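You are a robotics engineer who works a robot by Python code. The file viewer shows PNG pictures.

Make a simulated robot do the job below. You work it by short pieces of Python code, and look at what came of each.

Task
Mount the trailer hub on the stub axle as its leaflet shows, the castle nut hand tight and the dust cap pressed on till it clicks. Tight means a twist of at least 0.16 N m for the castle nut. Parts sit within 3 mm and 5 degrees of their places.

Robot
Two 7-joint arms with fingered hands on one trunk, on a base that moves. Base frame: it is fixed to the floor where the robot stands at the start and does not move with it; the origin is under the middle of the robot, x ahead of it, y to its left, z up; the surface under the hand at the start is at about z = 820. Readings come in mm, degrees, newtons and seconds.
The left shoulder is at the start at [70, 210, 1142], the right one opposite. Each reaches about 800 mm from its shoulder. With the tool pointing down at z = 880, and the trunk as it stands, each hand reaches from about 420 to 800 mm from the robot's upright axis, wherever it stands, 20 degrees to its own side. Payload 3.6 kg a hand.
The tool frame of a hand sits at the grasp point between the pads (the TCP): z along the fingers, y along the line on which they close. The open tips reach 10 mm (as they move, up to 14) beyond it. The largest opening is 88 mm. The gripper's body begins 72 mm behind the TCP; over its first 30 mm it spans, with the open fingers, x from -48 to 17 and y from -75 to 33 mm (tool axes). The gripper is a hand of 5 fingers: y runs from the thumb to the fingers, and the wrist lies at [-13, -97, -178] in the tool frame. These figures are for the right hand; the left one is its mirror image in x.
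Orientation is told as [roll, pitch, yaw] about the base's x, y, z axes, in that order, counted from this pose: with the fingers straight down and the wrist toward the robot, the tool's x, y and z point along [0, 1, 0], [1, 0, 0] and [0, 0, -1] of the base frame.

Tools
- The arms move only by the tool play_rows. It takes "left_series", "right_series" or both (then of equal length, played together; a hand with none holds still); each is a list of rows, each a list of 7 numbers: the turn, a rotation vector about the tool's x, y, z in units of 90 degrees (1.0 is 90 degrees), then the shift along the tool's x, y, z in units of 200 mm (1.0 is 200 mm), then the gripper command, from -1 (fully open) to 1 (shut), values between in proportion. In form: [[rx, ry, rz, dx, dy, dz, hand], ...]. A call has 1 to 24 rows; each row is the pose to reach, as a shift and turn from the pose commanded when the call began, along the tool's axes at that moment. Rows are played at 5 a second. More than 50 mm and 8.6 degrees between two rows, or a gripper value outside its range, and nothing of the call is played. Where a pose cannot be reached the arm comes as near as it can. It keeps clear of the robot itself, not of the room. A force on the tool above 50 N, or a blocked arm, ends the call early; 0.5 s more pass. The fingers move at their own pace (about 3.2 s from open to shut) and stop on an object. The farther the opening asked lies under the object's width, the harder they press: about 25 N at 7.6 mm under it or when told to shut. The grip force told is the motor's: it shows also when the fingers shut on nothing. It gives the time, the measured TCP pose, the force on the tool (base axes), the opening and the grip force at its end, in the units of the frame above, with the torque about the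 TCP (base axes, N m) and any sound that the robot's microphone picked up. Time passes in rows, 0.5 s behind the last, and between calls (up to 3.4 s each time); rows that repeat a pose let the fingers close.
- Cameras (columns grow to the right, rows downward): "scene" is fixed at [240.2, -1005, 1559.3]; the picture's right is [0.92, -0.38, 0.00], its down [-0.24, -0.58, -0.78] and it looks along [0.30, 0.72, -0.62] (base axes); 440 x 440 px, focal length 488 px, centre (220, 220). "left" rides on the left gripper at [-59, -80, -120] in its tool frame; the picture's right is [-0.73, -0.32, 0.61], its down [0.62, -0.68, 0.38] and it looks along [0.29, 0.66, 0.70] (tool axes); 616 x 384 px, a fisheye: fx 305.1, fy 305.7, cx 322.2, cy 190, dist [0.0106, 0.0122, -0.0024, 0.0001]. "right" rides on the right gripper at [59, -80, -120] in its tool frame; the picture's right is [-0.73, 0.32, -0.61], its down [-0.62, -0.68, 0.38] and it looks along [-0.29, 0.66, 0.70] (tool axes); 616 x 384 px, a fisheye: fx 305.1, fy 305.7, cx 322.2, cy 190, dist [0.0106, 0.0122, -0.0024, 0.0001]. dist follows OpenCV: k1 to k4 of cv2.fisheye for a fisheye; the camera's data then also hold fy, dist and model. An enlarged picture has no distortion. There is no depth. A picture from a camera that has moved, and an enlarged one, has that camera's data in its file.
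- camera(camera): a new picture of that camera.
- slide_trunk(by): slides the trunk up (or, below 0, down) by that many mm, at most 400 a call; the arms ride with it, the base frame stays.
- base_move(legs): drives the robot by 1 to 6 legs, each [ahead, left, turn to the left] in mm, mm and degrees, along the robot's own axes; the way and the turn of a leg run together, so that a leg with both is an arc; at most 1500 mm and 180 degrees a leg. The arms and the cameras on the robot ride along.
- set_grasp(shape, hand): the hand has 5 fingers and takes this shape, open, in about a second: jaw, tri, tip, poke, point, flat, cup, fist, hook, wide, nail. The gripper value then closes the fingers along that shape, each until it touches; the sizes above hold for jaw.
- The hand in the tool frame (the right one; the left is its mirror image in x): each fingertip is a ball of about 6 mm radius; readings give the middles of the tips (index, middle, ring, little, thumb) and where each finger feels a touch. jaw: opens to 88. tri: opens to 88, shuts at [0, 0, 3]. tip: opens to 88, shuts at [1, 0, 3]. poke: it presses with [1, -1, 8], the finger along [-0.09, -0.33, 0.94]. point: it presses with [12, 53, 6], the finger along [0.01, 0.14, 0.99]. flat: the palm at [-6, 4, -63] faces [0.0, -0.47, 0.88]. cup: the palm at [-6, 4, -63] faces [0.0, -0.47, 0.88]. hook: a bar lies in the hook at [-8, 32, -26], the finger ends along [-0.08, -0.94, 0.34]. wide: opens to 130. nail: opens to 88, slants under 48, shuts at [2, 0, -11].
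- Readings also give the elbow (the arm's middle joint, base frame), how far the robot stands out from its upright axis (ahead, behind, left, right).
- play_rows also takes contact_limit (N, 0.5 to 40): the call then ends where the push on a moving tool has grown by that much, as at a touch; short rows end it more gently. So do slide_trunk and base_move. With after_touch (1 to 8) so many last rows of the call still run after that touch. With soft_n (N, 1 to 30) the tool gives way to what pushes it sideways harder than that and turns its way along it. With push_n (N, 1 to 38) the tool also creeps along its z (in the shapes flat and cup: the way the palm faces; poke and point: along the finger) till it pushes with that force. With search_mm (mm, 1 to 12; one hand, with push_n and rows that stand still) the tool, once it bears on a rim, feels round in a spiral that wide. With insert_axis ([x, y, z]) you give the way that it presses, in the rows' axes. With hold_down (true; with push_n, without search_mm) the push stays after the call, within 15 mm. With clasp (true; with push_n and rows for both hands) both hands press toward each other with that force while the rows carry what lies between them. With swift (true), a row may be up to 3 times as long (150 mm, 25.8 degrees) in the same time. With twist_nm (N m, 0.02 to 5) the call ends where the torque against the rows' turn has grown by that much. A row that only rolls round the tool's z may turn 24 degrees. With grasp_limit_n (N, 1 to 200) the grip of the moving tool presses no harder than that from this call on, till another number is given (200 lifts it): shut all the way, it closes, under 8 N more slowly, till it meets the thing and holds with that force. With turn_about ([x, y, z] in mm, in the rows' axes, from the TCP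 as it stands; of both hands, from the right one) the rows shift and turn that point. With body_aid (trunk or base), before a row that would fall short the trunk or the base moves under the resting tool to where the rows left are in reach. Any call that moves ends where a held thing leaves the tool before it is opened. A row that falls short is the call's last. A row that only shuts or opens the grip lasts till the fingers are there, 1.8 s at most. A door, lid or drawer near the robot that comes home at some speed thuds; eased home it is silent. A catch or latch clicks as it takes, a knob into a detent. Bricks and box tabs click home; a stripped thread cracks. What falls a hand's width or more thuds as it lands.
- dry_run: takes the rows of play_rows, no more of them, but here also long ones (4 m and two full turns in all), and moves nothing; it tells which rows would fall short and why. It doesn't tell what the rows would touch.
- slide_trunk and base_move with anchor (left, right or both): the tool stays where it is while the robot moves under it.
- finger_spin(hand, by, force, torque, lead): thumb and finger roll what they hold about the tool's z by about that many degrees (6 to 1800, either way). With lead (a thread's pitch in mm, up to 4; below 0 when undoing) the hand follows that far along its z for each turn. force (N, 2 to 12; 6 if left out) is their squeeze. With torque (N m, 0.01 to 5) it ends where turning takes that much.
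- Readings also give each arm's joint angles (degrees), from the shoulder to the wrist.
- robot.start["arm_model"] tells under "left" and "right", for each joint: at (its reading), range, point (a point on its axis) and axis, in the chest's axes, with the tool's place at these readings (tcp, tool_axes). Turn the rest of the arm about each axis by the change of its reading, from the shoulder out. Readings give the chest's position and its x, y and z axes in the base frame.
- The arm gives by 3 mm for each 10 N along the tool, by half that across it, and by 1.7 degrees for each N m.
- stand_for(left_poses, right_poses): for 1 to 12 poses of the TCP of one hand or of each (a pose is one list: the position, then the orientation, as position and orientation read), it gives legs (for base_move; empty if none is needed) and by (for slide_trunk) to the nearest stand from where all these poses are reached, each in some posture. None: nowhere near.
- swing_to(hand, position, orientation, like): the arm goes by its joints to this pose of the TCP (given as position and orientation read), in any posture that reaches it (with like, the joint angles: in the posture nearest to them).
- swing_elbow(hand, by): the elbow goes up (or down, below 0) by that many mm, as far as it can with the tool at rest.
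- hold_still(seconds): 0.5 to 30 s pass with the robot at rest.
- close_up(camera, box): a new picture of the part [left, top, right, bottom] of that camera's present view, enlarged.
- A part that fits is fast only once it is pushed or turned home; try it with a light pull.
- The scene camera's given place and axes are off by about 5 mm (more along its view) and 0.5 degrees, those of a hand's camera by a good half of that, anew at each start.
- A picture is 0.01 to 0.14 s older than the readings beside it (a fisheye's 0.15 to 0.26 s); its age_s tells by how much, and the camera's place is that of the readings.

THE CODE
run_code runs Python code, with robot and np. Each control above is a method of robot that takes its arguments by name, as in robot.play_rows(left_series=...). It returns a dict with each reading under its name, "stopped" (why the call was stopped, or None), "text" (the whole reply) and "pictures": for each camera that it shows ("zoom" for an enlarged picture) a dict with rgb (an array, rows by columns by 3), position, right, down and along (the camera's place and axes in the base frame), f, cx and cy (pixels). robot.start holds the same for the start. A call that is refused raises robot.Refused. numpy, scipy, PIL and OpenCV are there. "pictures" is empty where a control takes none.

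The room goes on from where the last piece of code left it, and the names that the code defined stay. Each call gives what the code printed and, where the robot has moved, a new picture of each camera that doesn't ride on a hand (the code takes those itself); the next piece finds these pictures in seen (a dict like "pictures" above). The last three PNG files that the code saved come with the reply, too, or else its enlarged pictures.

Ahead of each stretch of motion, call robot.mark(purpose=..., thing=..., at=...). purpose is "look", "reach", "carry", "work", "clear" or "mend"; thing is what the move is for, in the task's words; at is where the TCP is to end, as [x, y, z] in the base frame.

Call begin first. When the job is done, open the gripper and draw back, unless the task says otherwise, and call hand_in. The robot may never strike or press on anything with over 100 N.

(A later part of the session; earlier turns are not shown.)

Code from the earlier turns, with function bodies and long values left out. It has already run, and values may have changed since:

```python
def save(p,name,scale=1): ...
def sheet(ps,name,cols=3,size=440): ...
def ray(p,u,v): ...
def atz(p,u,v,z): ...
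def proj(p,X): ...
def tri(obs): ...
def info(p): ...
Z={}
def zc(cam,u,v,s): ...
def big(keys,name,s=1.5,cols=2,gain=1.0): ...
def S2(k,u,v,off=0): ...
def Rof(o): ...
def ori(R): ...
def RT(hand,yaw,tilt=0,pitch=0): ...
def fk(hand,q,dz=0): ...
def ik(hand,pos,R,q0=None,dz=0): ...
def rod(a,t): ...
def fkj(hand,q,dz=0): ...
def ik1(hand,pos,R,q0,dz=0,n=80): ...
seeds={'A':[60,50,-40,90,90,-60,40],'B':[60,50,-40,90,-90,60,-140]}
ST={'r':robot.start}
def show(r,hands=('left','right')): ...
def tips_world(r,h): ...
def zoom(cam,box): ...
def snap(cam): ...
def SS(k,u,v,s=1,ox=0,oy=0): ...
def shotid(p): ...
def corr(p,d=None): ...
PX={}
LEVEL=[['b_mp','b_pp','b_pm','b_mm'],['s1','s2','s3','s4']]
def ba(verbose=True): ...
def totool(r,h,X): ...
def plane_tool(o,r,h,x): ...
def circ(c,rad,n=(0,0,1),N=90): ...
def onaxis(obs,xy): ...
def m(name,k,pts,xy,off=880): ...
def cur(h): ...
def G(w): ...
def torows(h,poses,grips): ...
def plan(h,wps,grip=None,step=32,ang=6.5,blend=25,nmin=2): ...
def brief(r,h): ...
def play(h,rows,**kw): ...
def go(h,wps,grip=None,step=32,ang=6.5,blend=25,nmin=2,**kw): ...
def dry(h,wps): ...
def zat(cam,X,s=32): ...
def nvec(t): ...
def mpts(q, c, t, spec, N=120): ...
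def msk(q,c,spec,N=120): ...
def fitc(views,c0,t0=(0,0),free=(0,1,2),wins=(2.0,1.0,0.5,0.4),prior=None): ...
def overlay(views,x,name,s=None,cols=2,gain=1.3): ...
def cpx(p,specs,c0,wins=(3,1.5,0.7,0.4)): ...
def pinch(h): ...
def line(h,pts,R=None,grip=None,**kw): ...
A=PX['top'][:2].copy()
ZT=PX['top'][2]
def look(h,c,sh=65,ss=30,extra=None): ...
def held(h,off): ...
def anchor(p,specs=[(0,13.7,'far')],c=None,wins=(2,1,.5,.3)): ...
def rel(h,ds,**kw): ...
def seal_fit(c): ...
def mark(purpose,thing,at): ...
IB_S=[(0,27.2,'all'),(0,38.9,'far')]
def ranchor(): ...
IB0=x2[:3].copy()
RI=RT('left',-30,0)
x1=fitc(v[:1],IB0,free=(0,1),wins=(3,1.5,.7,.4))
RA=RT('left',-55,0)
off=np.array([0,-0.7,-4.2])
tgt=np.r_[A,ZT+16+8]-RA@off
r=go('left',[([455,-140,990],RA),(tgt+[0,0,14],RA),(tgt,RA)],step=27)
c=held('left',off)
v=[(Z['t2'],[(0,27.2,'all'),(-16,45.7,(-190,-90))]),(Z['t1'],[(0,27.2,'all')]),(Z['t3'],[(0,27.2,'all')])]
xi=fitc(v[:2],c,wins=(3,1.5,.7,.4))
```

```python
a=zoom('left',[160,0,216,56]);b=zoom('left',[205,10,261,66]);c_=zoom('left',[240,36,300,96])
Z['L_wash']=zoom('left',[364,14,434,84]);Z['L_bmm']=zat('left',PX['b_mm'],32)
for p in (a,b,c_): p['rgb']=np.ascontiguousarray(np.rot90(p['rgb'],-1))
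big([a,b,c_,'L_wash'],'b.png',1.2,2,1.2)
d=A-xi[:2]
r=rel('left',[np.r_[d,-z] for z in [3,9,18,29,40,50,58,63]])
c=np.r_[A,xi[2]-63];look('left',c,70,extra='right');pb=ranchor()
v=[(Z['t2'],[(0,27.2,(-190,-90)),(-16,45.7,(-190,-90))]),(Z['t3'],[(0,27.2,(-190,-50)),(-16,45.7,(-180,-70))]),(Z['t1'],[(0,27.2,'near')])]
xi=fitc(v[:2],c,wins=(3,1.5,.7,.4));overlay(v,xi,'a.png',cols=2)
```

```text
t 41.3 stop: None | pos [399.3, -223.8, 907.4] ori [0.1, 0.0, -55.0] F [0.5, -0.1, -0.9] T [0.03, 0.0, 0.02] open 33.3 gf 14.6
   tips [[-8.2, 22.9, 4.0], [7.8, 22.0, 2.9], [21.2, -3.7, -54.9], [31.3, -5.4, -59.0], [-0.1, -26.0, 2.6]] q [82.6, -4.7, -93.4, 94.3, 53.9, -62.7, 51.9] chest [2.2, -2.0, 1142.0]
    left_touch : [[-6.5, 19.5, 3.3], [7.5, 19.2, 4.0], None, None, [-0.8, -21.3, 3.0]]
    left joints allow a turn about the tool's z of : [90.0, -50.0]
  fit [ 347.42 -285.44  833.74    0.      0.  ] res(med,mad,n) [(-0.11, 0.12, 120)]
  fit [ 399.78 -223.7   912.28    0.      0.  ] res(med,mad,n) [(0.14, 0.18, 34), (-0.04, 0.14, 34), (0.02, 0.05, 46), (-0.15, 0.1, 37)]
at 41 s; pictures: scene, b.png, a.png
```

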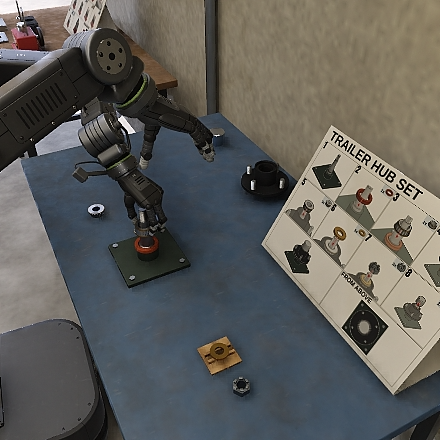

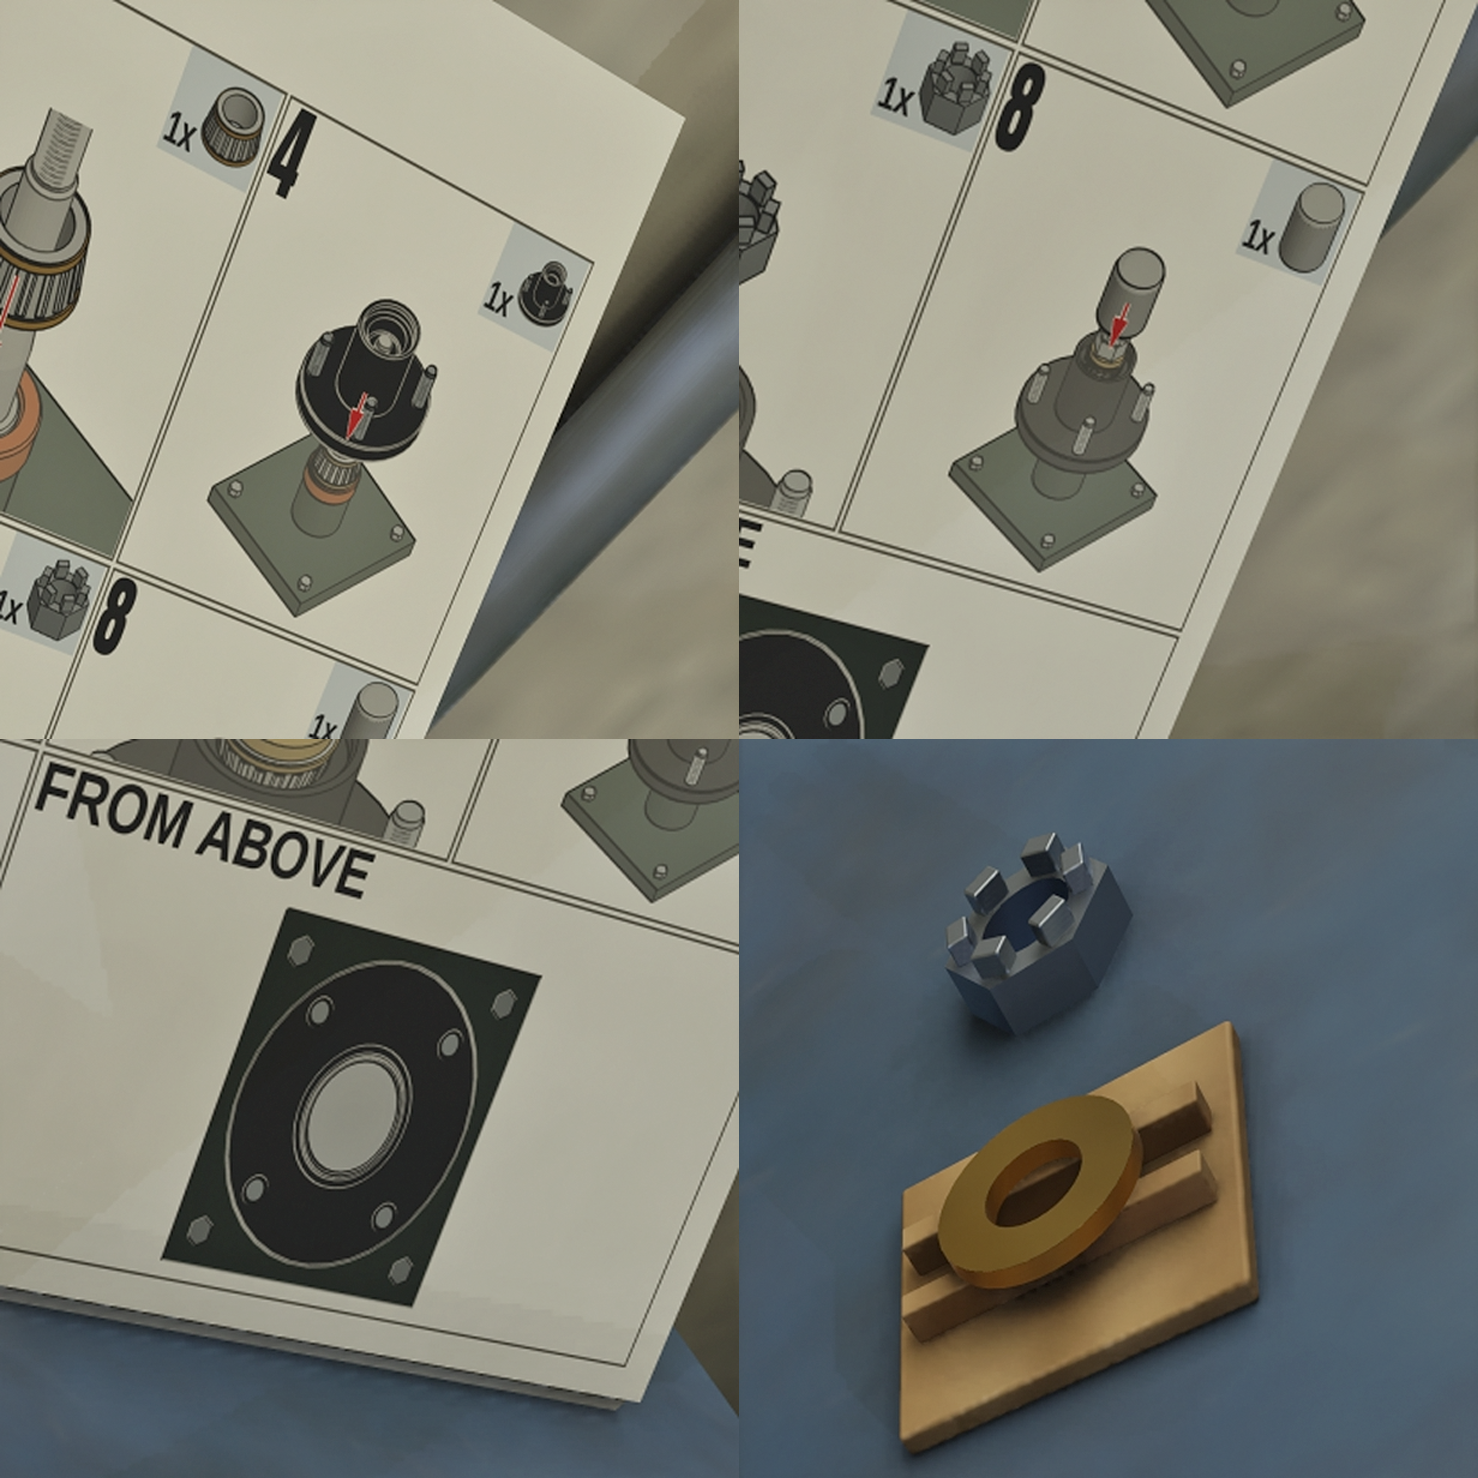

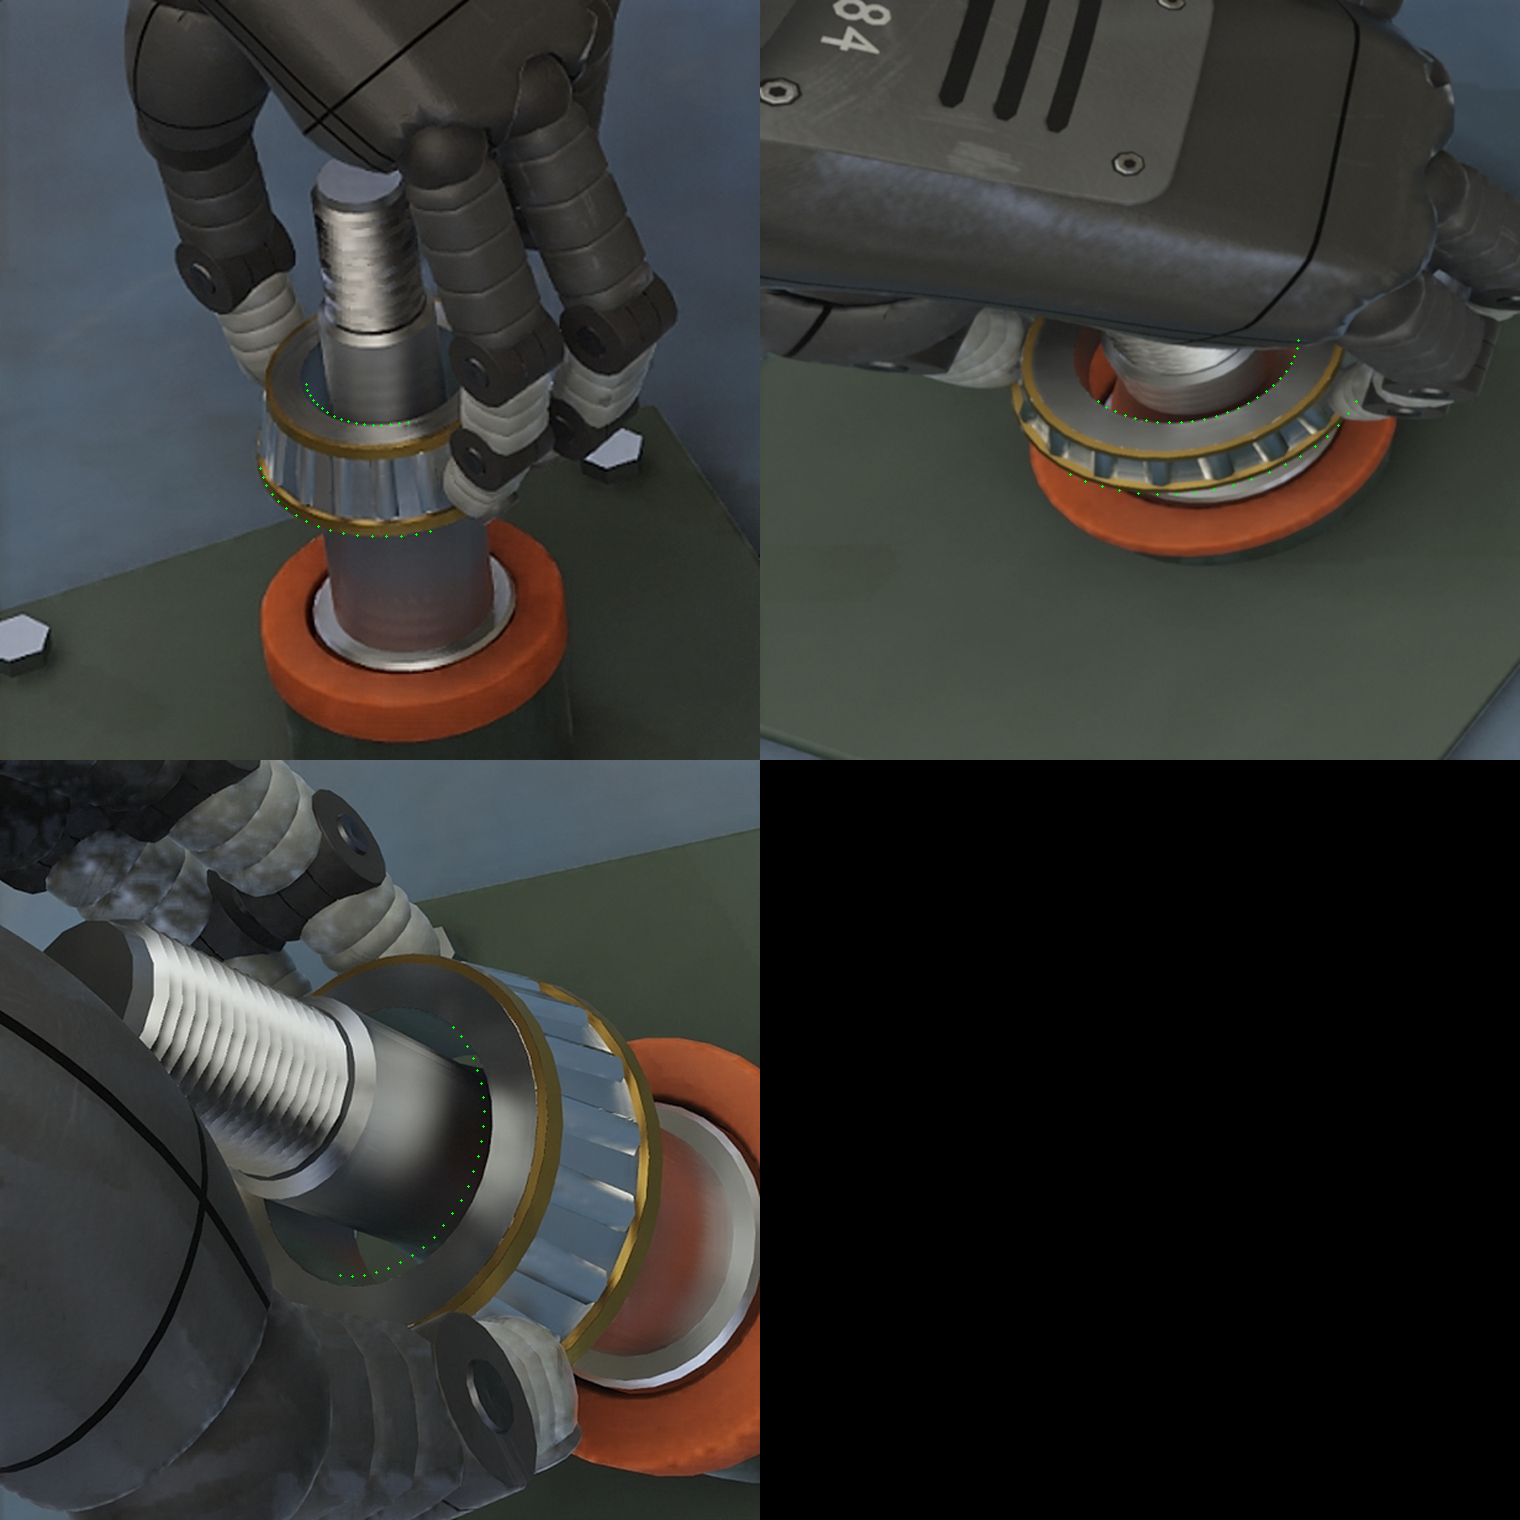

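```python
d=A-xi[:2]
r=rel('left',[np.r_[d,-z] for z in [2,5,8,10,11.5,13,14]],contact_limit=3)
c=np.r_[A,xi[2]-14];look('left',c,70,extra='right');pb=ranchor()
v=[(Z['t2'],[(0,27.2,(-190,-90)),(-16,45.7,(-190,-90))]),(Z['t3'],[(0,27.2,(-190,-50)),(-16,45.7,(-180,-70))]),(Z['t1'],[(0,27.2,'near')])]
xi=fitc(v[:2],c,wins=(3,1.5,.7,.4));overlay(v,xi,'a.png',cols=2)
```

```text
t 43.0 stop: None | pos [398.7, -225.5, 895.1] ori [0.2, 0.0, -55.0] F [0.5, -0.8, -0.2] T [-0.04, -0.01, -0.02] open 33.6 gf 14.4
   tips [[-7.4, 22.0, 2.8], [6.3, 21.9, 3.0], [21.2, -3.7, -54.9], [31.3, -5.4, -59.0], [1.3, -26.5, 2.0]] q [78.5, -4.8, -91.9, 93.7, 50.7, -64.1, 50.2] chest [2.1, -2.2, 1141.2]
    left_touch : [[-6.6, 18.5, 3.7], [5.0, 19.3, 4.4], None, None, [-0.5, -21.7, 3.2]]
    left joints allow a turn about the tool's z of : [90.0, -50.0]
  fit [ 347.   -285.86  833.74    0.      0.  ] res(med,mad,n) [(-0.11, 0.12, 120)]
  fit [ 399.68 -223.7   899.08    0.      0.  ] res(med,mad,n) [(0.1, 0.22, 25), (-0.05, 0.22, 33), (0.04, 0.05, 44), (-0.35, 0.12, 30)]
at 43 s; pictures: scene, a.png
```

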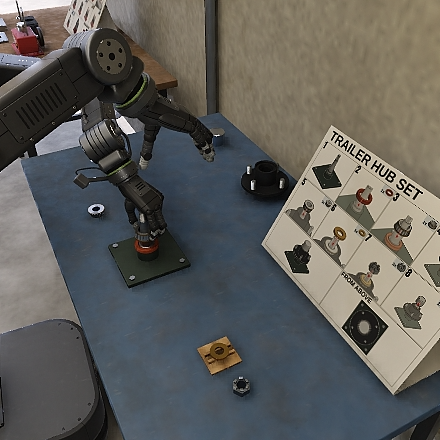

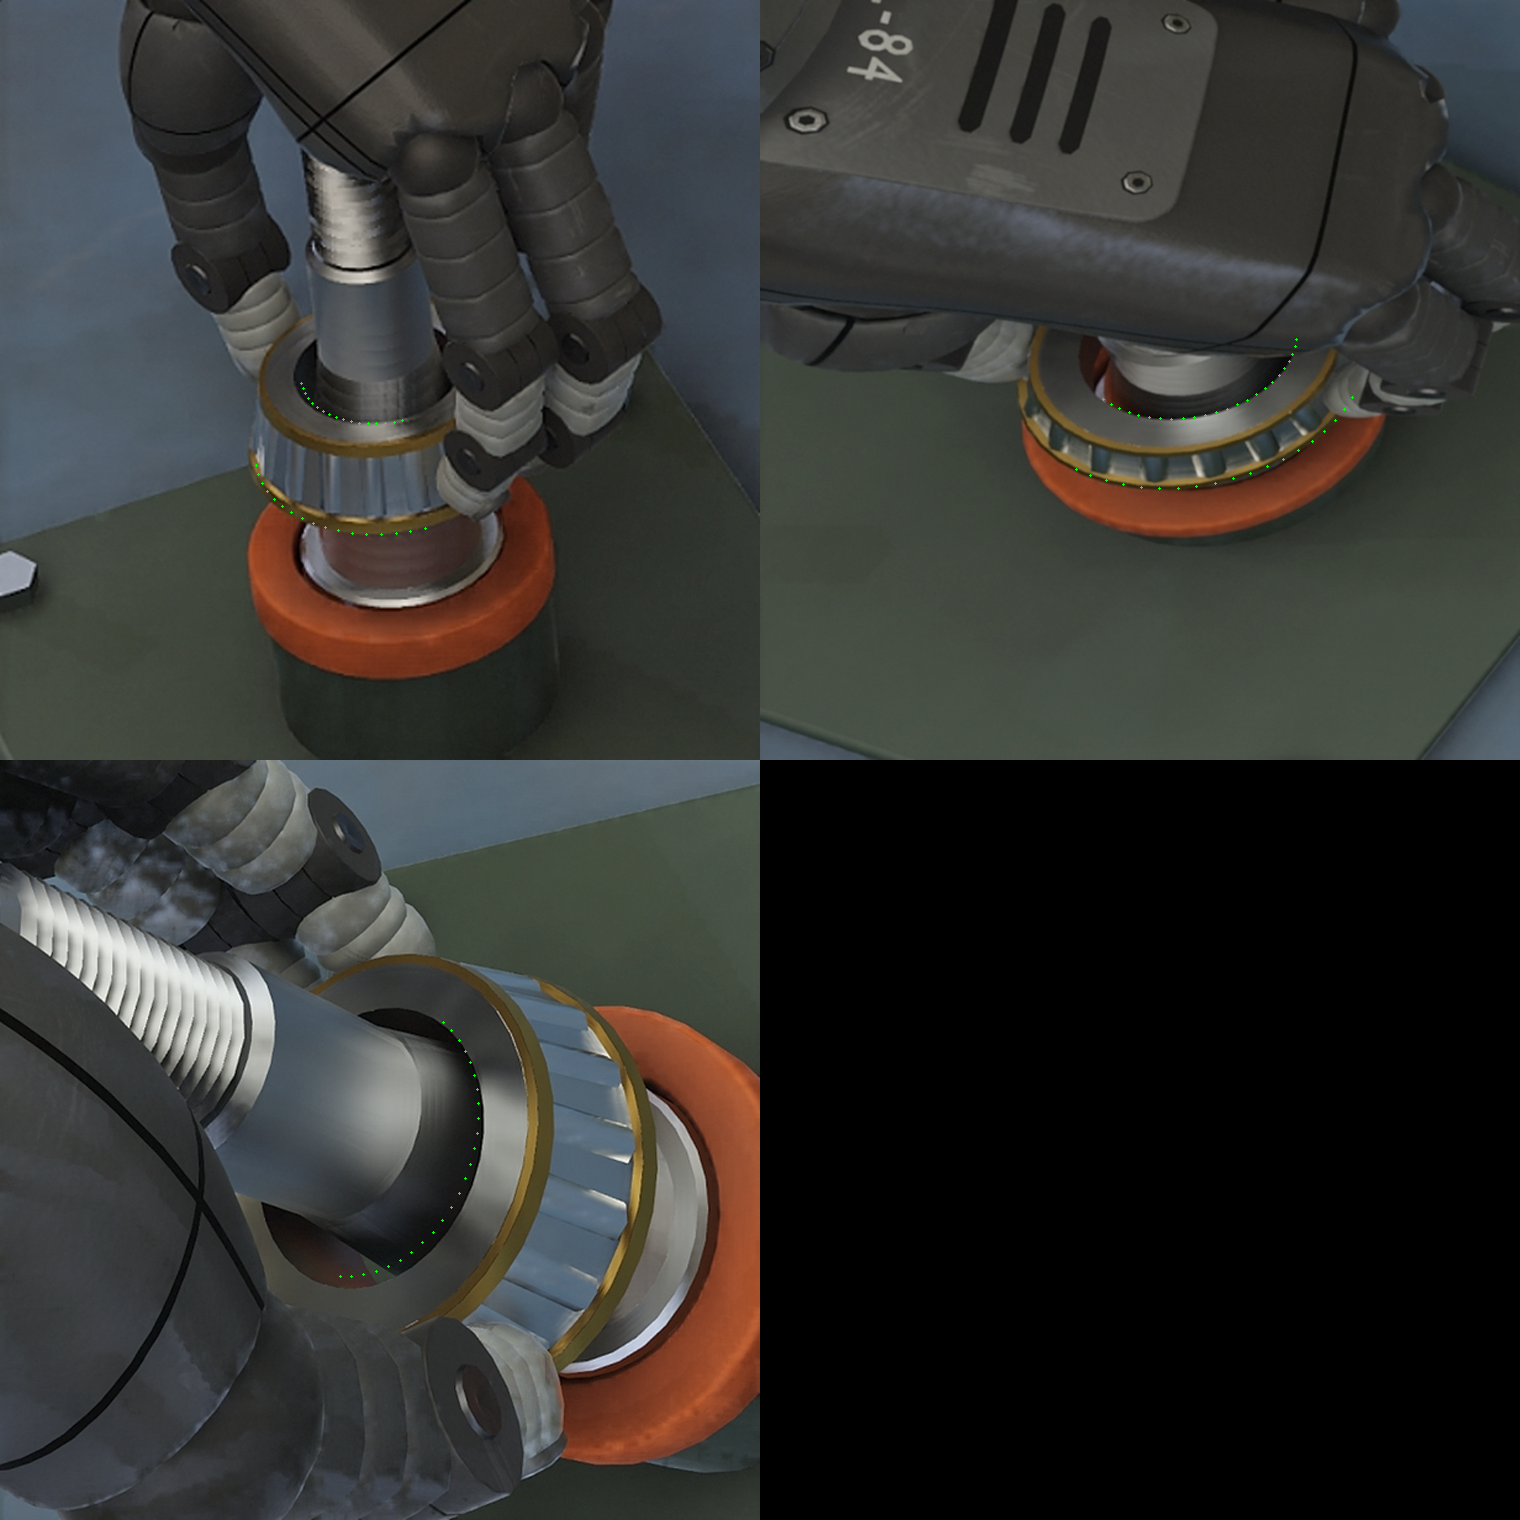

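```python
p0,R_=cur('left')
mark('clear','inner bearing',p0+[0,0,85])
r=rel('left',[[0,0,0]]*2,grip=G(54))
c=np.r_[A,880.3];look('left',c,70,extra='right');pb=ranchor()
v=[(Z['t2'],[(0,27.2,(-190,-90)),(-16,45.7,(-190,-50))]),(Z['t3'],[(0,27.2,(-190,-50)),(-16,45.7,(-180,-70))]),(Z['t1'],[(0,27.2,'near')])]
xi=fitc(v[:2],c,wins=(2,1.,.7,.4));overlay(v,xi,'a.png',cols=2)
RO=RT('left',-70,0)
dry('left',[(p0+[0,0,85],R_),(np.r_[PX['ob'][:2],900],RO),(np.r_[PX['ob'][:2],833],RO)])
```

```text
t 44.5 stop: None | pos [398.5, -225.3, 893.4] ori [0.2, 0.0, -55.0] F [-0.4, -0.2, -0.1] T [0.01, -0.04, -0.01] open 53.3 gf 0.1
   tips [[-7.2, 33.4, 2.1], [6.8, 33.4, 2.9], [20.6, -5.3, -46.3], [30.7, -6.4, -52.7], [0.2, -34.0, 1.7]] q [78.4, -4.9, -92.0, 93.6, 50.7, -64.1, 50.2] chest [2.0, -2.0, 1141.2]
    left_mean force : [0.19, -0.38, -0.12]
    right_mean force : [-0.1, 0.16, -0.02]
    left joints allow a turn about the tool's z of : [90.0, -50.0]
  fit [ 347.02 -285.91  833.74    0.      0.  ] res(med,mad,n) [(-0.11, 0.12, 120)]
  fit [ 399.16 -225.26  879.77    0.      0.  ] res(med,mad,n) [(0.04, 0.07, 34), (-0.02, 0.07, 47), (0.06, 0.04, 47), (-0.06, 0.03, 34)]
every row is in reach
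left fingertips at the last pose, as now bent (base frame): [[332.0, -59.0, 831.0], [345.0, -55.0, 831.0], [345.0, -13.0, 881.0], [354.0, -9.0, 886.0], [316.0, 6.0, 832.0]]
at 45 s; pictures: scene, a.png
```

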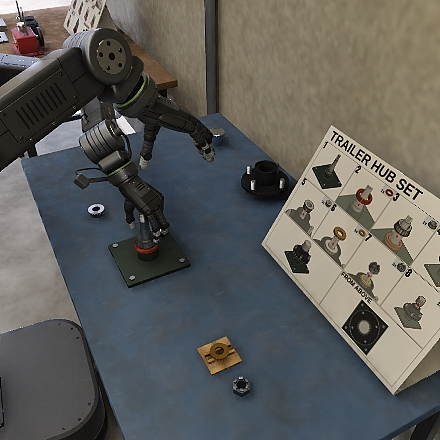

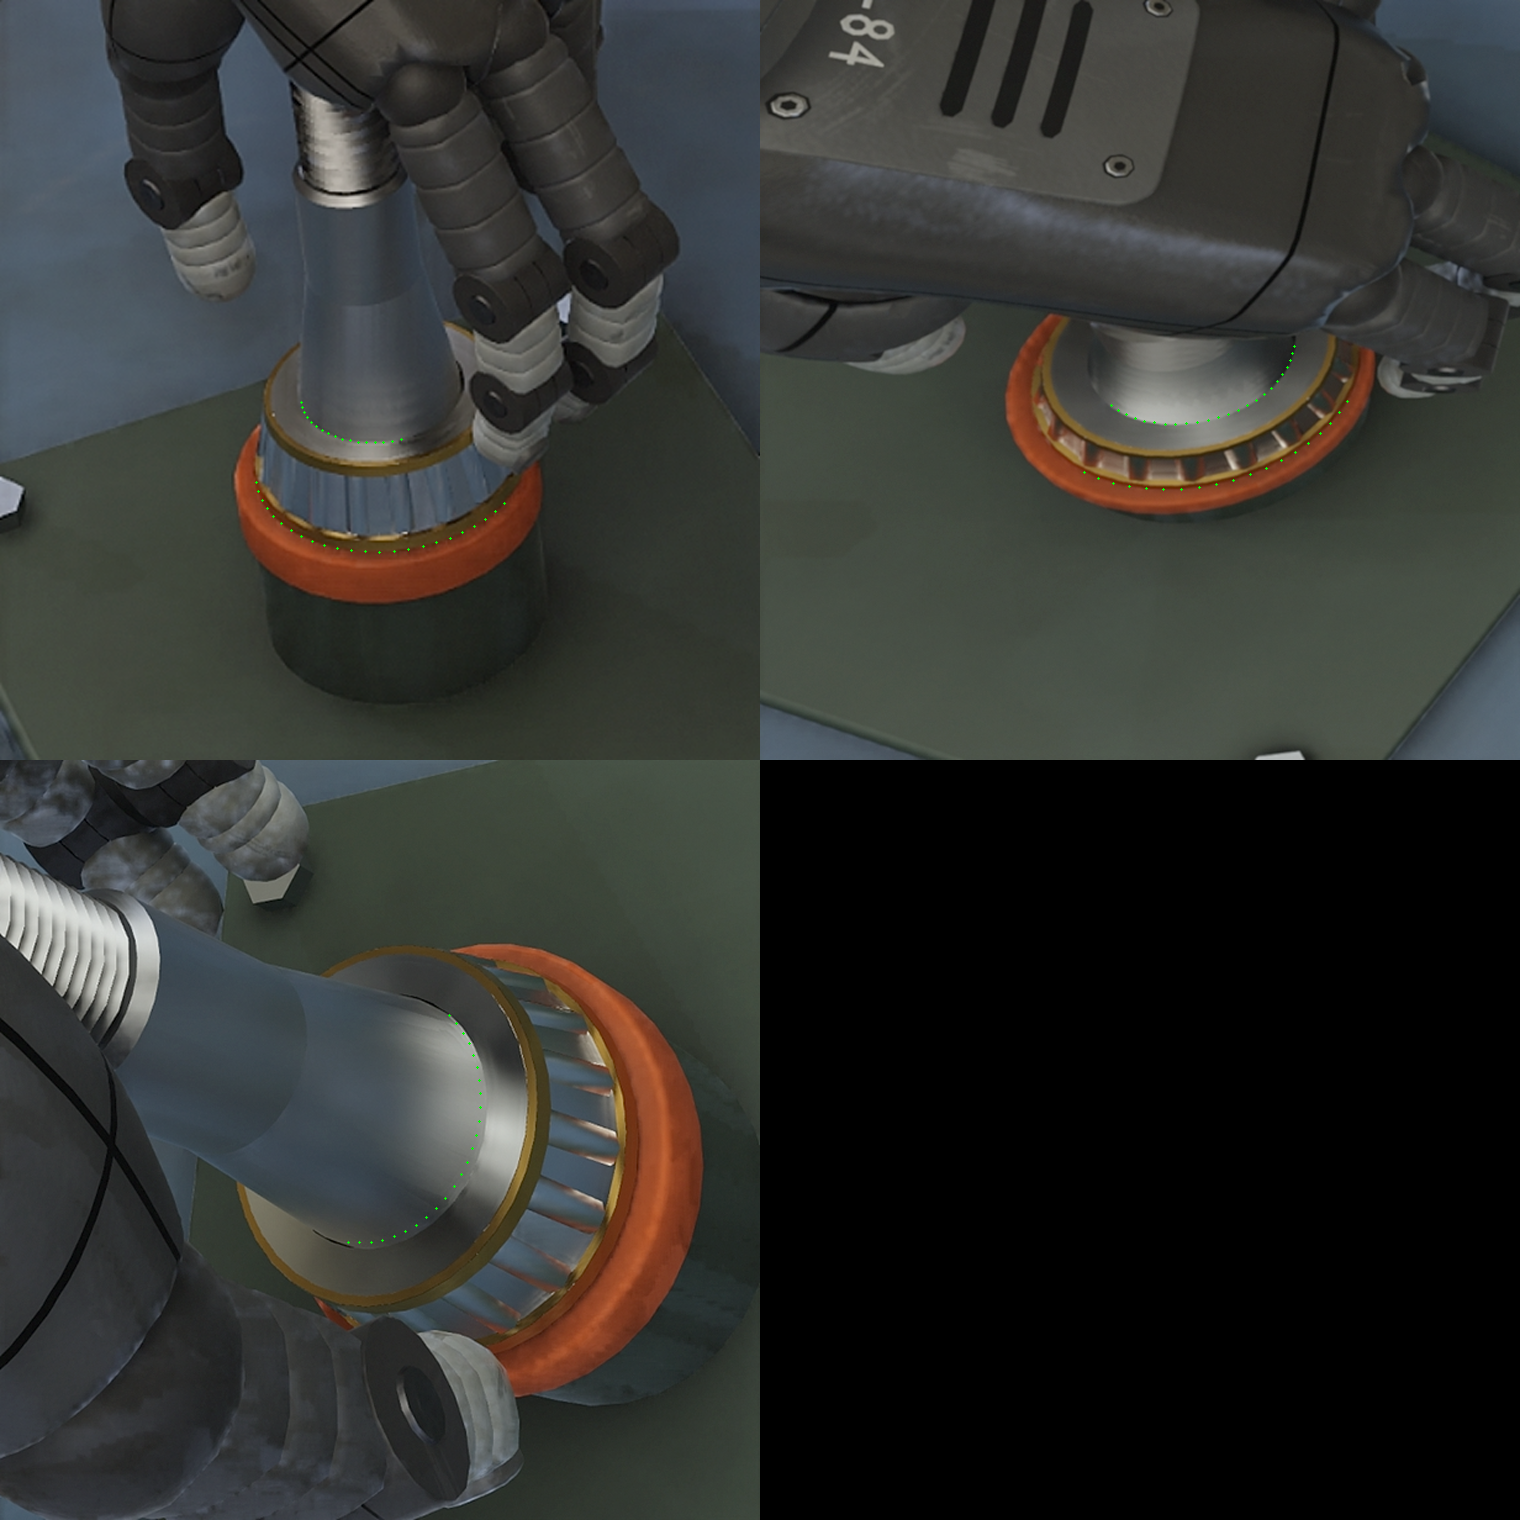

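```python
p0,R_=cur('left')
mark('clear','inner bearing',np.r_[PX['ob'][:2],885])
r=go('left',[(p0+[0,0,98],R_),([360,-120,985],RT('left',-63)),(np.r_[PX['ob'][:2],915],RO),(np.r_[PX['ob'][:2],885],RO)],step=28,blend=18)
save(snap('left'),'a.png',2)
H=np.mean([PX[k] for k in LEVEL[1]],0)[:2];print(H,[np.degrees(np.arctan2(*(PX[k][:2]-H)[::-1])) for k in LEVEL[1]],[np.degrees(np.arctan2(*(PX[k][:2]-A)[::-1])) for k in LEVEL[0]])
qR=np.array(ST['r']['right_joint angles'])
for T in ([560,-250,1100],[620,-190,1060],[680,-130,1000]):
    qT,e,mg,el=ik1('right',np.array(T),RT('right',-20),seeds['A'])
    print(T,qT.round(),round(e,1),round(mg),el.round())
    print(np.array([np.r_[fkj('right',qR+(qT-qR)*s)[0],fkj('right',qR+(qT-qR)*s)[1][:,2]*100] for s in np.linspace(0,1,9)]).round())
for pos,yaws in [(np.r_[H,870],[-35,-25,-17]),(np.r_[A,1025],[60,70,80,90,100]),(np.r_[A,905],[60,70,80,90,100])]:
    print([(y,)+tuple(np.round(ik1('right',pos,RT('right',y),seeds['A'])[0]).astype(int).tolist()) +tuple(int(round(v)) for v in ik1('right',pos,RT('right',y),seeds['A'])[1:3]) for y in yaws])
```

```text
t 48.1 stop: None | pos [328.5, -24.6, 885.1] ori [0.1, -0.2, -69.9] F [0.1, -0.9, 0.3] T [0.02, 0.0, -0.03] open 52.8 gf 0.0
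   tips [[-7.2, 33.4, 2.1], [7.8, 33.1, 3.2], [20.6, -5.3, -46.3], [30.7, -6.4, -52.7], [0.2, -34.0, 1.7]] q [78.6, 34.8, -97.0, 135.0, 51.5, -56.3, 38.4] chest [1.7, -0.9, 1142.4]
    left joints allow a turn about the tool's z of : [200.0, -30.0]
[749.53087483 -94.9704053 ] [np.float64(117.66915574859743), np.float64(-152.2339447744942), np.float64(-62.38297945106512), np.float64(27.46884067261186)] [np.float64(139.64187893767462), np.float64(49.51651467132666), np.float64(-40.40197767144486), np.float64(-130.39558947139747)]
[560, -250, 1100] [ 136.   47. -126.  104.   83.  -71.   73.] 0.0 10 [ 243. -419. 1292.]
[[ 429. -374. 1151.    0.   -0. -100.]
 [ 449. -303. 1182.   11.   78.  -62.]
 [ 480. -280. 1256.   23.   95.   20.]
 [ 528. -299. 1304.   46.   49.   74.]
 [ 589. -311. 1295.   79.   -5.   61.]
 [ 636. -286. 1241.   97.  -25.    2.]
 [ 645. -245. 1174.   79.  -19.  -59.]
 [ 614. -227. 1120.   36.   -9.  -93.]
 [ 560. -250. 1100.   -0.   -0. -100.]]
[620, -190, 1060] [ 124.   33. -123.   90.   82.  -66.   77.] 0.0 15 [ 305. -357. 1281.]
[[ 429. -374. 1151.    0.   -0. -100.]
 [ 456. -309. 1175.   10.   80.  -59.]
 [ 499. -290. 1238.   25.   94.   25.]
 [ 561. -305. 1271.   52.   44.   74.]
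 [ 632. -301. 1245.   85.   -6.   52.]
 [ 681. -253. 1183.   98.  -19.  -10.]
 [ 688. -195. 1116.   73.  -11.  -67.]
 [ 661. -169. 1069.   31.   -5.  -95.]
 [ 620. -190. 1060.   -0.   -0. -100.]]
[680, -130, 1000] [ 110.   19. -119.   70.   79.  -64.   76.] 0.0 17 [ 358. -286. 1230.]
[[ 429. -374. 1151.    0.   -0. -100.]
 [ 467. -320. 1168.   11.   81.  -57.]
 [ 524. -312. 1216.   30.   91.   28.]
 [ 600. -331. 1225.   59.   37.   72.]
 [ 680. -318. 1175.   90.  -13.   42.]
 [ 731. -254. 1098.   95.  -23.  -22.]
 [ 735. -178. 1031.   65.  -13.  -75.]
 [ 710. -132.  994.   24.   -5.  -97.]
 [ 680. -130. 1000.   -0.   -0. -100.]]
[(-35, 80, -13, -82, 3, 46, -60, 64, 18, 1), (-25, 80, -11, -88, 5, 56, -55, 53, 9, 3), (-17, 80, -7, -80, 11, 52, -53, 46, 2, 9)]
[(60, 88, 81, -75, 128, 106, -64, -13, 0, 16), (70, 94, 79, -82, 125, 113, -66, -26, 0, 15), (80, 102, 77, -91, 121, 120, -68, -39, 0, 13), (90, 109, 74, -100, 117, 126, -70, -51, 0, 11), (100, 115, 71, -108, 114, 132, -73, -62, 0, 8)]
[(60, 51, 80, -60, 128, 89, -51, -17, 0, 16), (70, 56, 78, -65, 125, 98, -54, -31, 0, 19), (80, 65, 77, -73, 121, 106, -57, -44, 0, 23), (90, 75, 74, -84, 117, 113, -61, -56, 0, 20), (100, 86, 71, -96, 114, 119, -64, -68, 0, 17)]
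at 48 s; pictures: scene, a.png
```

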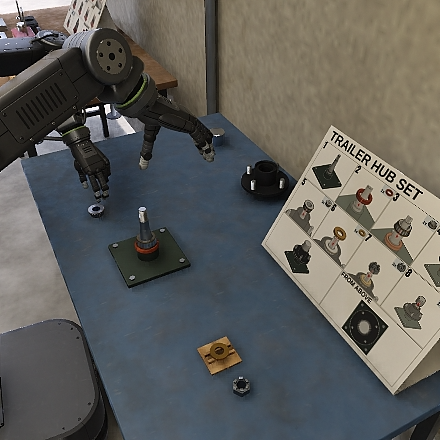

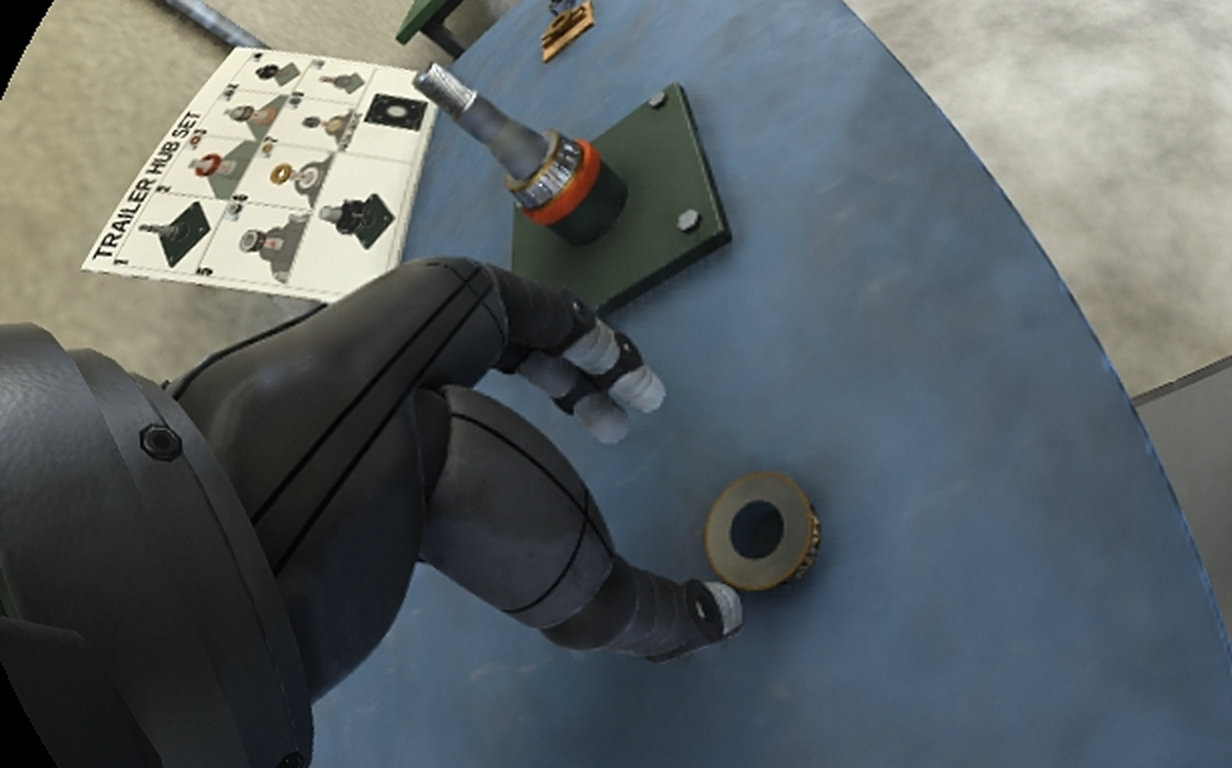

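```python
for y in [-25,-17,-10,0,5]:
    print('yaw',y);dry('right',[([680,-130,1000],RT('right',y)),(np.r_[H,930],RT('right',y)),(np.r_[H,874],RT('right',y))])
for y in [22,27,35]:
    print('axle yaw',y);dry('right',[(np.r_[H,900],RT('right',y-22)),([520,-190,1035],RT('right',y)),(np.r_[A,1020],RT('right',y)),(np.r_[A,960],RT('right',y)),(np.r_[A,908],RT('right',y))])
```

```text
yaw -25
right hand would fall short: row 1, 2, 3 (row 1: joint 1, 2 at its end (1 is at the shoulder); short by 77.0 mm and 5.0 degrees; no clear posture reaches the last pose from here; it does with the base 100.0 mm ahead and 0.0 to the left; it does with the tool turned by [10.0, -28.0, 0.0] degrees about the base axes; with body_aid the robot looks for a place from which the rows are in reach)
right fingertips at the last pose, as now bent (base frame): [[795.0, -110.0, 873.0], [790.0, -123.0, 872.0], [784.0, -136.0, 875.0], [776.0, -147.0, 891.0], [703.0, -73.0, 874.0]]
yaw -17
right hand would fall short: row 1, 2, 3 (row 1: joint 1, 2 at its end (1 is at the shoulder); short by 68.0 mm and 3.0 degrees; the last pose is in reach with the trunk moved by -50.0 mm; with body_aid the robot looks for a place from which the rows are in reach)
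right fingertips at the last pose, as now bent (base frame): [[796.0, -103.0, 873.0], [793.0, -117.0, 872.0], [789.0, -130.0, 875.0], [783.0, -142.0, 891.0], [700.0, -79.0, 874.0]]
yaw -10
right hand would fall short: row 1, 2, 3 (row 1: joint 1, 2 at its end (1 is at the shoulder); short by 61.0 mm and 1.0 degrees; another posture of the arm reaches the last pose; with body_aid the robot looks for a place from which the rows are in reach)
right fingertips at the last pose, as now bent (base frame): [[797.0, -97.0, 873.0], [796.0, -111.0, 872.0], [793.0, -125.0, 875.0], [789.0, -138.0, 891.0], [699.0, -85.0, 874.0]]
yaw 0
right hand would fall short: row 1, 2, 3 (row 1: joint 1, 2 at its end (1 is at the shoulder); short by 53.0 mm and 0.0 degrees; another posture of the arm reaches the last pose; with body_aid the robot looks for a place from which the rows are in reach)
right fingertips at the last pose, as now bent (base frame): [[797.0, -89.0, 873.0], [798.0, -103.0, 872.0], [798.0, -117.0, 875.0], [796.0, -130.0, 891.0], [698.0, -94.0, 874.0]]
yaw 5
right hand would fall short: row 1, 2, 3 (row 1: joint 1, 2 at its end (1 is at the shoulder); short by 46.0 mm and 1.0 degrees; another posture of the arm reaches the last pose; with body_aid the robot looks for a place from which the rows are in reach)
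right fingertips at the last pose, as now bent (base frame): [[796.0, -85.0, 873.0], [799.0, -98.0, 872.0], [800.0, -112.0, 875.0], [799.0, -126.0, 891.0], [698.0, -98.0, 874.0]]
axle yaw 22
right hand would fall short: row 1, 2 (row 1: joint 1, 2 at its end (1 is at the shoulder); short by 155.0 mm and 0.0 degrees; another posture of the arm reaches the last pose; with body_aid the robot looks for a place from which the rows are in reach)
right fingertips at the last pose, as now bent (base frame): [[441.0, -201.0, 907.0], [447.0, -214.0, 906.0], [452.0, -227.0, 909.0], [455.0, -239.0, 925.0], [351.0, -243.0, 908.0]]
axle yaw 27
right hand would fall short: row 1, 2 (row 1: joint 1, 2 at its end (1 is at the shoulder); short by 152.0 mm and 2.0 degrees; another posture of the arm reaches the last pose; with body_aid the robot looks for a place from which the rows are in reach)
right fingertips at the last pose, as now bent (base frame): [[439.0, -197.0, 907.0], [446.0, -209.0, 906.0], [452.0, -222.0, 909.0], [456.0, -234.0, 925.0], [353.0, -247.0, 908.0]]
axle yaw 35
right hand would fall short: row 1, 2 (row 1: joint 1, 2 at its end (1 is at the shoulder); short by 146.0 mm and 4.0 degrees; another posture of the arm reaches the last pose; with body_aid the robot looks for a place from which the rows are in reach)
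right fingertips at the last pose, as now bent (base frame): [[435.0, -192.0, 907.0], [444.0, -203.0, 906.0], [452.0, -214.0, 909.0], [457.0, -226.0, 925.0], [356.0, -253.0, 908.0]]
at 48 s; pictures: scene
```

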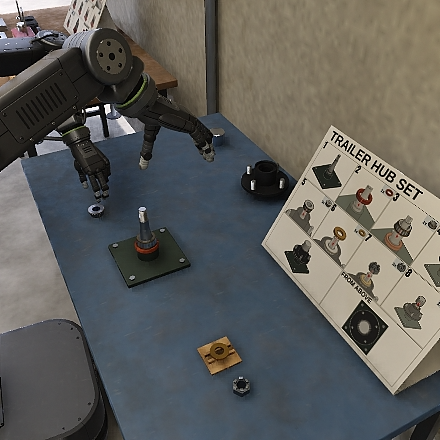

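```python
T=np.array([650,-160,1030.])
qT,e,mg,el=ik1('right',T,RT('right',-10),seeds['A']);print(qT.round())
mark('reach','trailer hub',np.r_[H,874])
r=robot.set_grasp(shape='tri',hand='right');brief(r,'right')
try:
    r=robot.swing_to(hand='right',position=T.tolist(),orientation=[0,0,-10],like=[float(x) for x in qT]);brief(r,'right')
    RH=RT('right',-10);RH2=RT('right',102)
    dry('right',[(np.r_[H,930],RH),(np.r_[H,874],RH),(np.r_[H,920],RH),([600,-150,1020],RT('right',35)),(np.r_[A,1025],RH2),(np.r_[A,960],RH2),(np.r_[A,905],RH2)])
    save(snap('right'),'a.png',2)
except robot.Refused as e: print(e)
```

```text
[ 115.   30. -117.   83.   79.  -61.   67.]
t 49.0 stop: None | pos [428.9, -374.1, 1151.0] ori [0.1, 0.1, 0.0] F [0.5, -0.2, 0.6] T [-0.01, -0.02, -0.03] open 86.4 gf 0.1
   tips [[7.6, 49.1, 2.6], [-6.8, 50.2, 3.4], [-20.9, -4.9, -43.5], [-31.5, -8.3, -47.6], [0.6, -50.2, 0.6]] q [14.2, 108.4, 10.8, 116.4, -80.0, 71.1, -149.9] chest [1.8, -0.9, 1142.4]
t 53.2 stop: None | pos [651.0, -160.0, 1030.4] ori [-0.2, 0.1, -10.0] F [0.0, 0.8, 0.4] T [0.0, 0.01, -0.04] open 86.4 gf 0.1
   tips [[7.6, 49.1, 2.6], [-6.8, 50.2, 3.4], [-21.0, -6.3, -45.6], [-30.7, -7.1, -51.6], [0.6, -50.2, 0.6]] q [112.7, 31.0, -113.0, 82.6, 76.8, -64.2, 66.5] chest [4.0, 0.2, 1143.0]
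every row is in reach
right fingertips at the last pose, as now bent (base frame): [[381.0, -178.0, 902.0], [395.0, -174.0, 901.0], [420.0, -226.0, 950.0], [430.0, -225.0, 956.0], [409.0, -274.0, 903.0]]
at 53 s; pictures: scene, a.png
```

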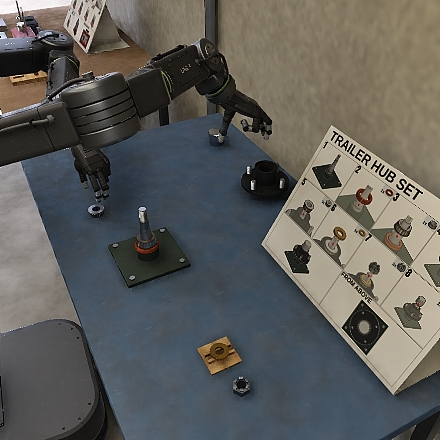

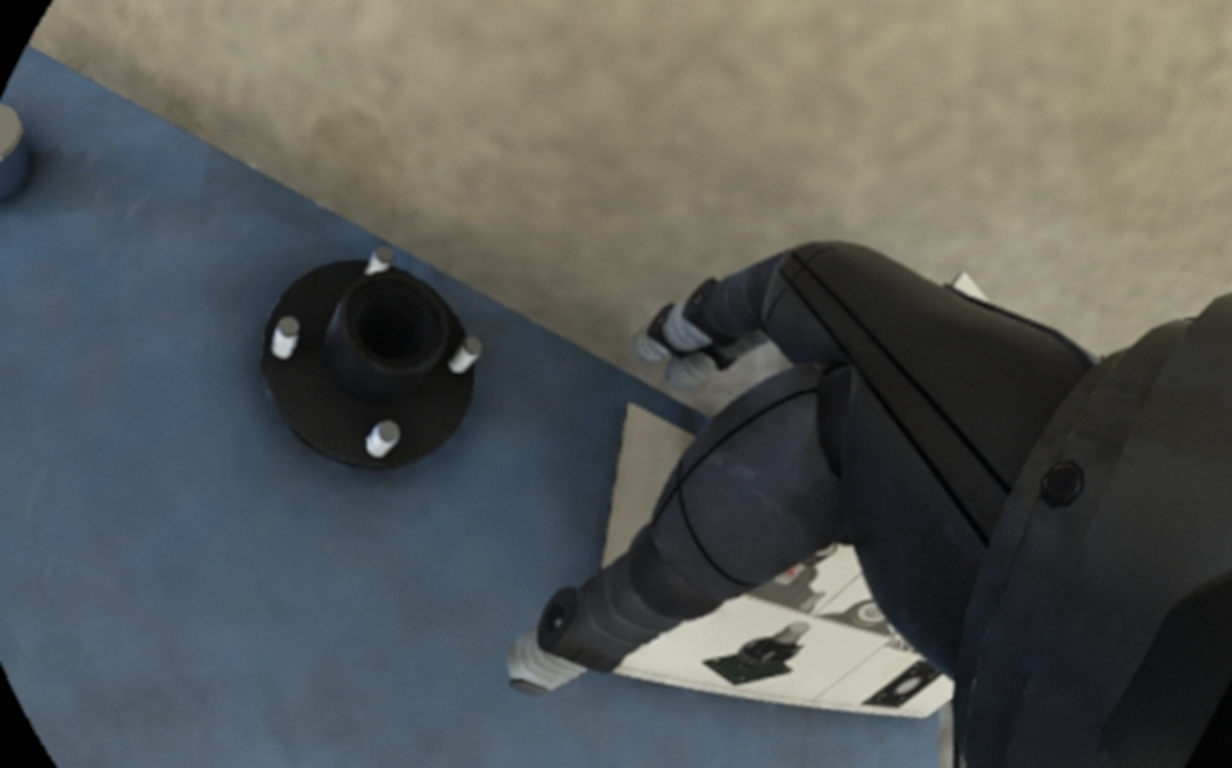

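```python
Z['R_hub3']=zoom('right',[125,115,250,240])
RH=RT('right',3);RH2=RT('right',25.5)
dry('right',[(np.r_[H,930],RH),(np.r_[H,872],RH),(np.r_[H,920],RH),([560,-165,1025],RT('right',15)),(np.r_[A,1025],RH2),(np.r_[A,990],RH2),(np.r_[A,960],RH2),(np.r_[A-[6,0],960],RH2),(np.r_[A,930],RH2),(np.r_[A,905],RH2)])
r=go('right',[(np.r_[H,940],RH),(np.r_[H,912],RH)],grip=G(70),step=26,blend=15)
H3=np.r_[H,890.7]
look('right',H3-[0,0,10],85,32)
HUB_T=[(0,58.2,'far'),(0,51.1,'near')]
v=[(Z['t1'],HUB_T),(Z['t2'],HUB_T)]
x1=fitc(v[:1],H3,free=(0,1),wins=(3,1.5,.7,.4));x2=fitc(v[1:],H3,free=(0,1));overlay(v,[x1,x2],'a.png',gain=1.8);print(tips_world(r,'right').round(1),(proj(corr(Z['t2']),tips_world(r,'right'))*760/440+[760,0]).round())
```

```text
every row is in reach
right fingertips at the last pose, as now bent (base frame): [[439.0, -197.0, 902.0], [446.0, -210.0, 901.0], [402.0, -246.0, 950.0], [405.0, -256.0, 956.0], [353.0, -246.0, 903.0]]
t 56.1 stop: None | pos [748.7, -92.7, 913.1] ori [0.2, -0.2, 2.9] F [-0.6, -0.1, -0.1] T [-0.01, -0.01, 0.03] open 71.7 gf 0.0
   tips [[6.3, 41.0, 3.7], [-6.4, 41.1, 3.0], [-21.0, -6.3, -45.6], [-30.7, -7.1, -51.6], [-0.2, -42.5, 3.2]] q [89.3, 6.5, -104.9, 34.3, 82.8, -47.7, 32.9] chest [4.3, 0.6, 1143.0]
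    right joints allow a turn about the tool's z of : [20.0, -20.0]
  fit [749.76 -97.25 890.7    0.     0.  ] res(med,mad,n) [(0.0, 0.05, 38), (0.04, 0.15, 41)]
  fit [749.37 -94.85 890.7    0.     0.  ] res(med,mad,n) [(-0.05, 0.01, 50), (-0.06, 0.09, 50)]
[[ 789.3  -84.3  909.6]
 [ 790.1  -97.   910.2]
 [ 743.3 -114.2  958.6]
 [ 743.  -123.9  964.6]
 [ 706.3  -95.   909.8]] [[1290.  198.]
 [1322.  224.]
 [1176.  107.]
 [1199.  104.]
 [ 960.  304.]]
at 56 s; pictures: scene, a.png
```

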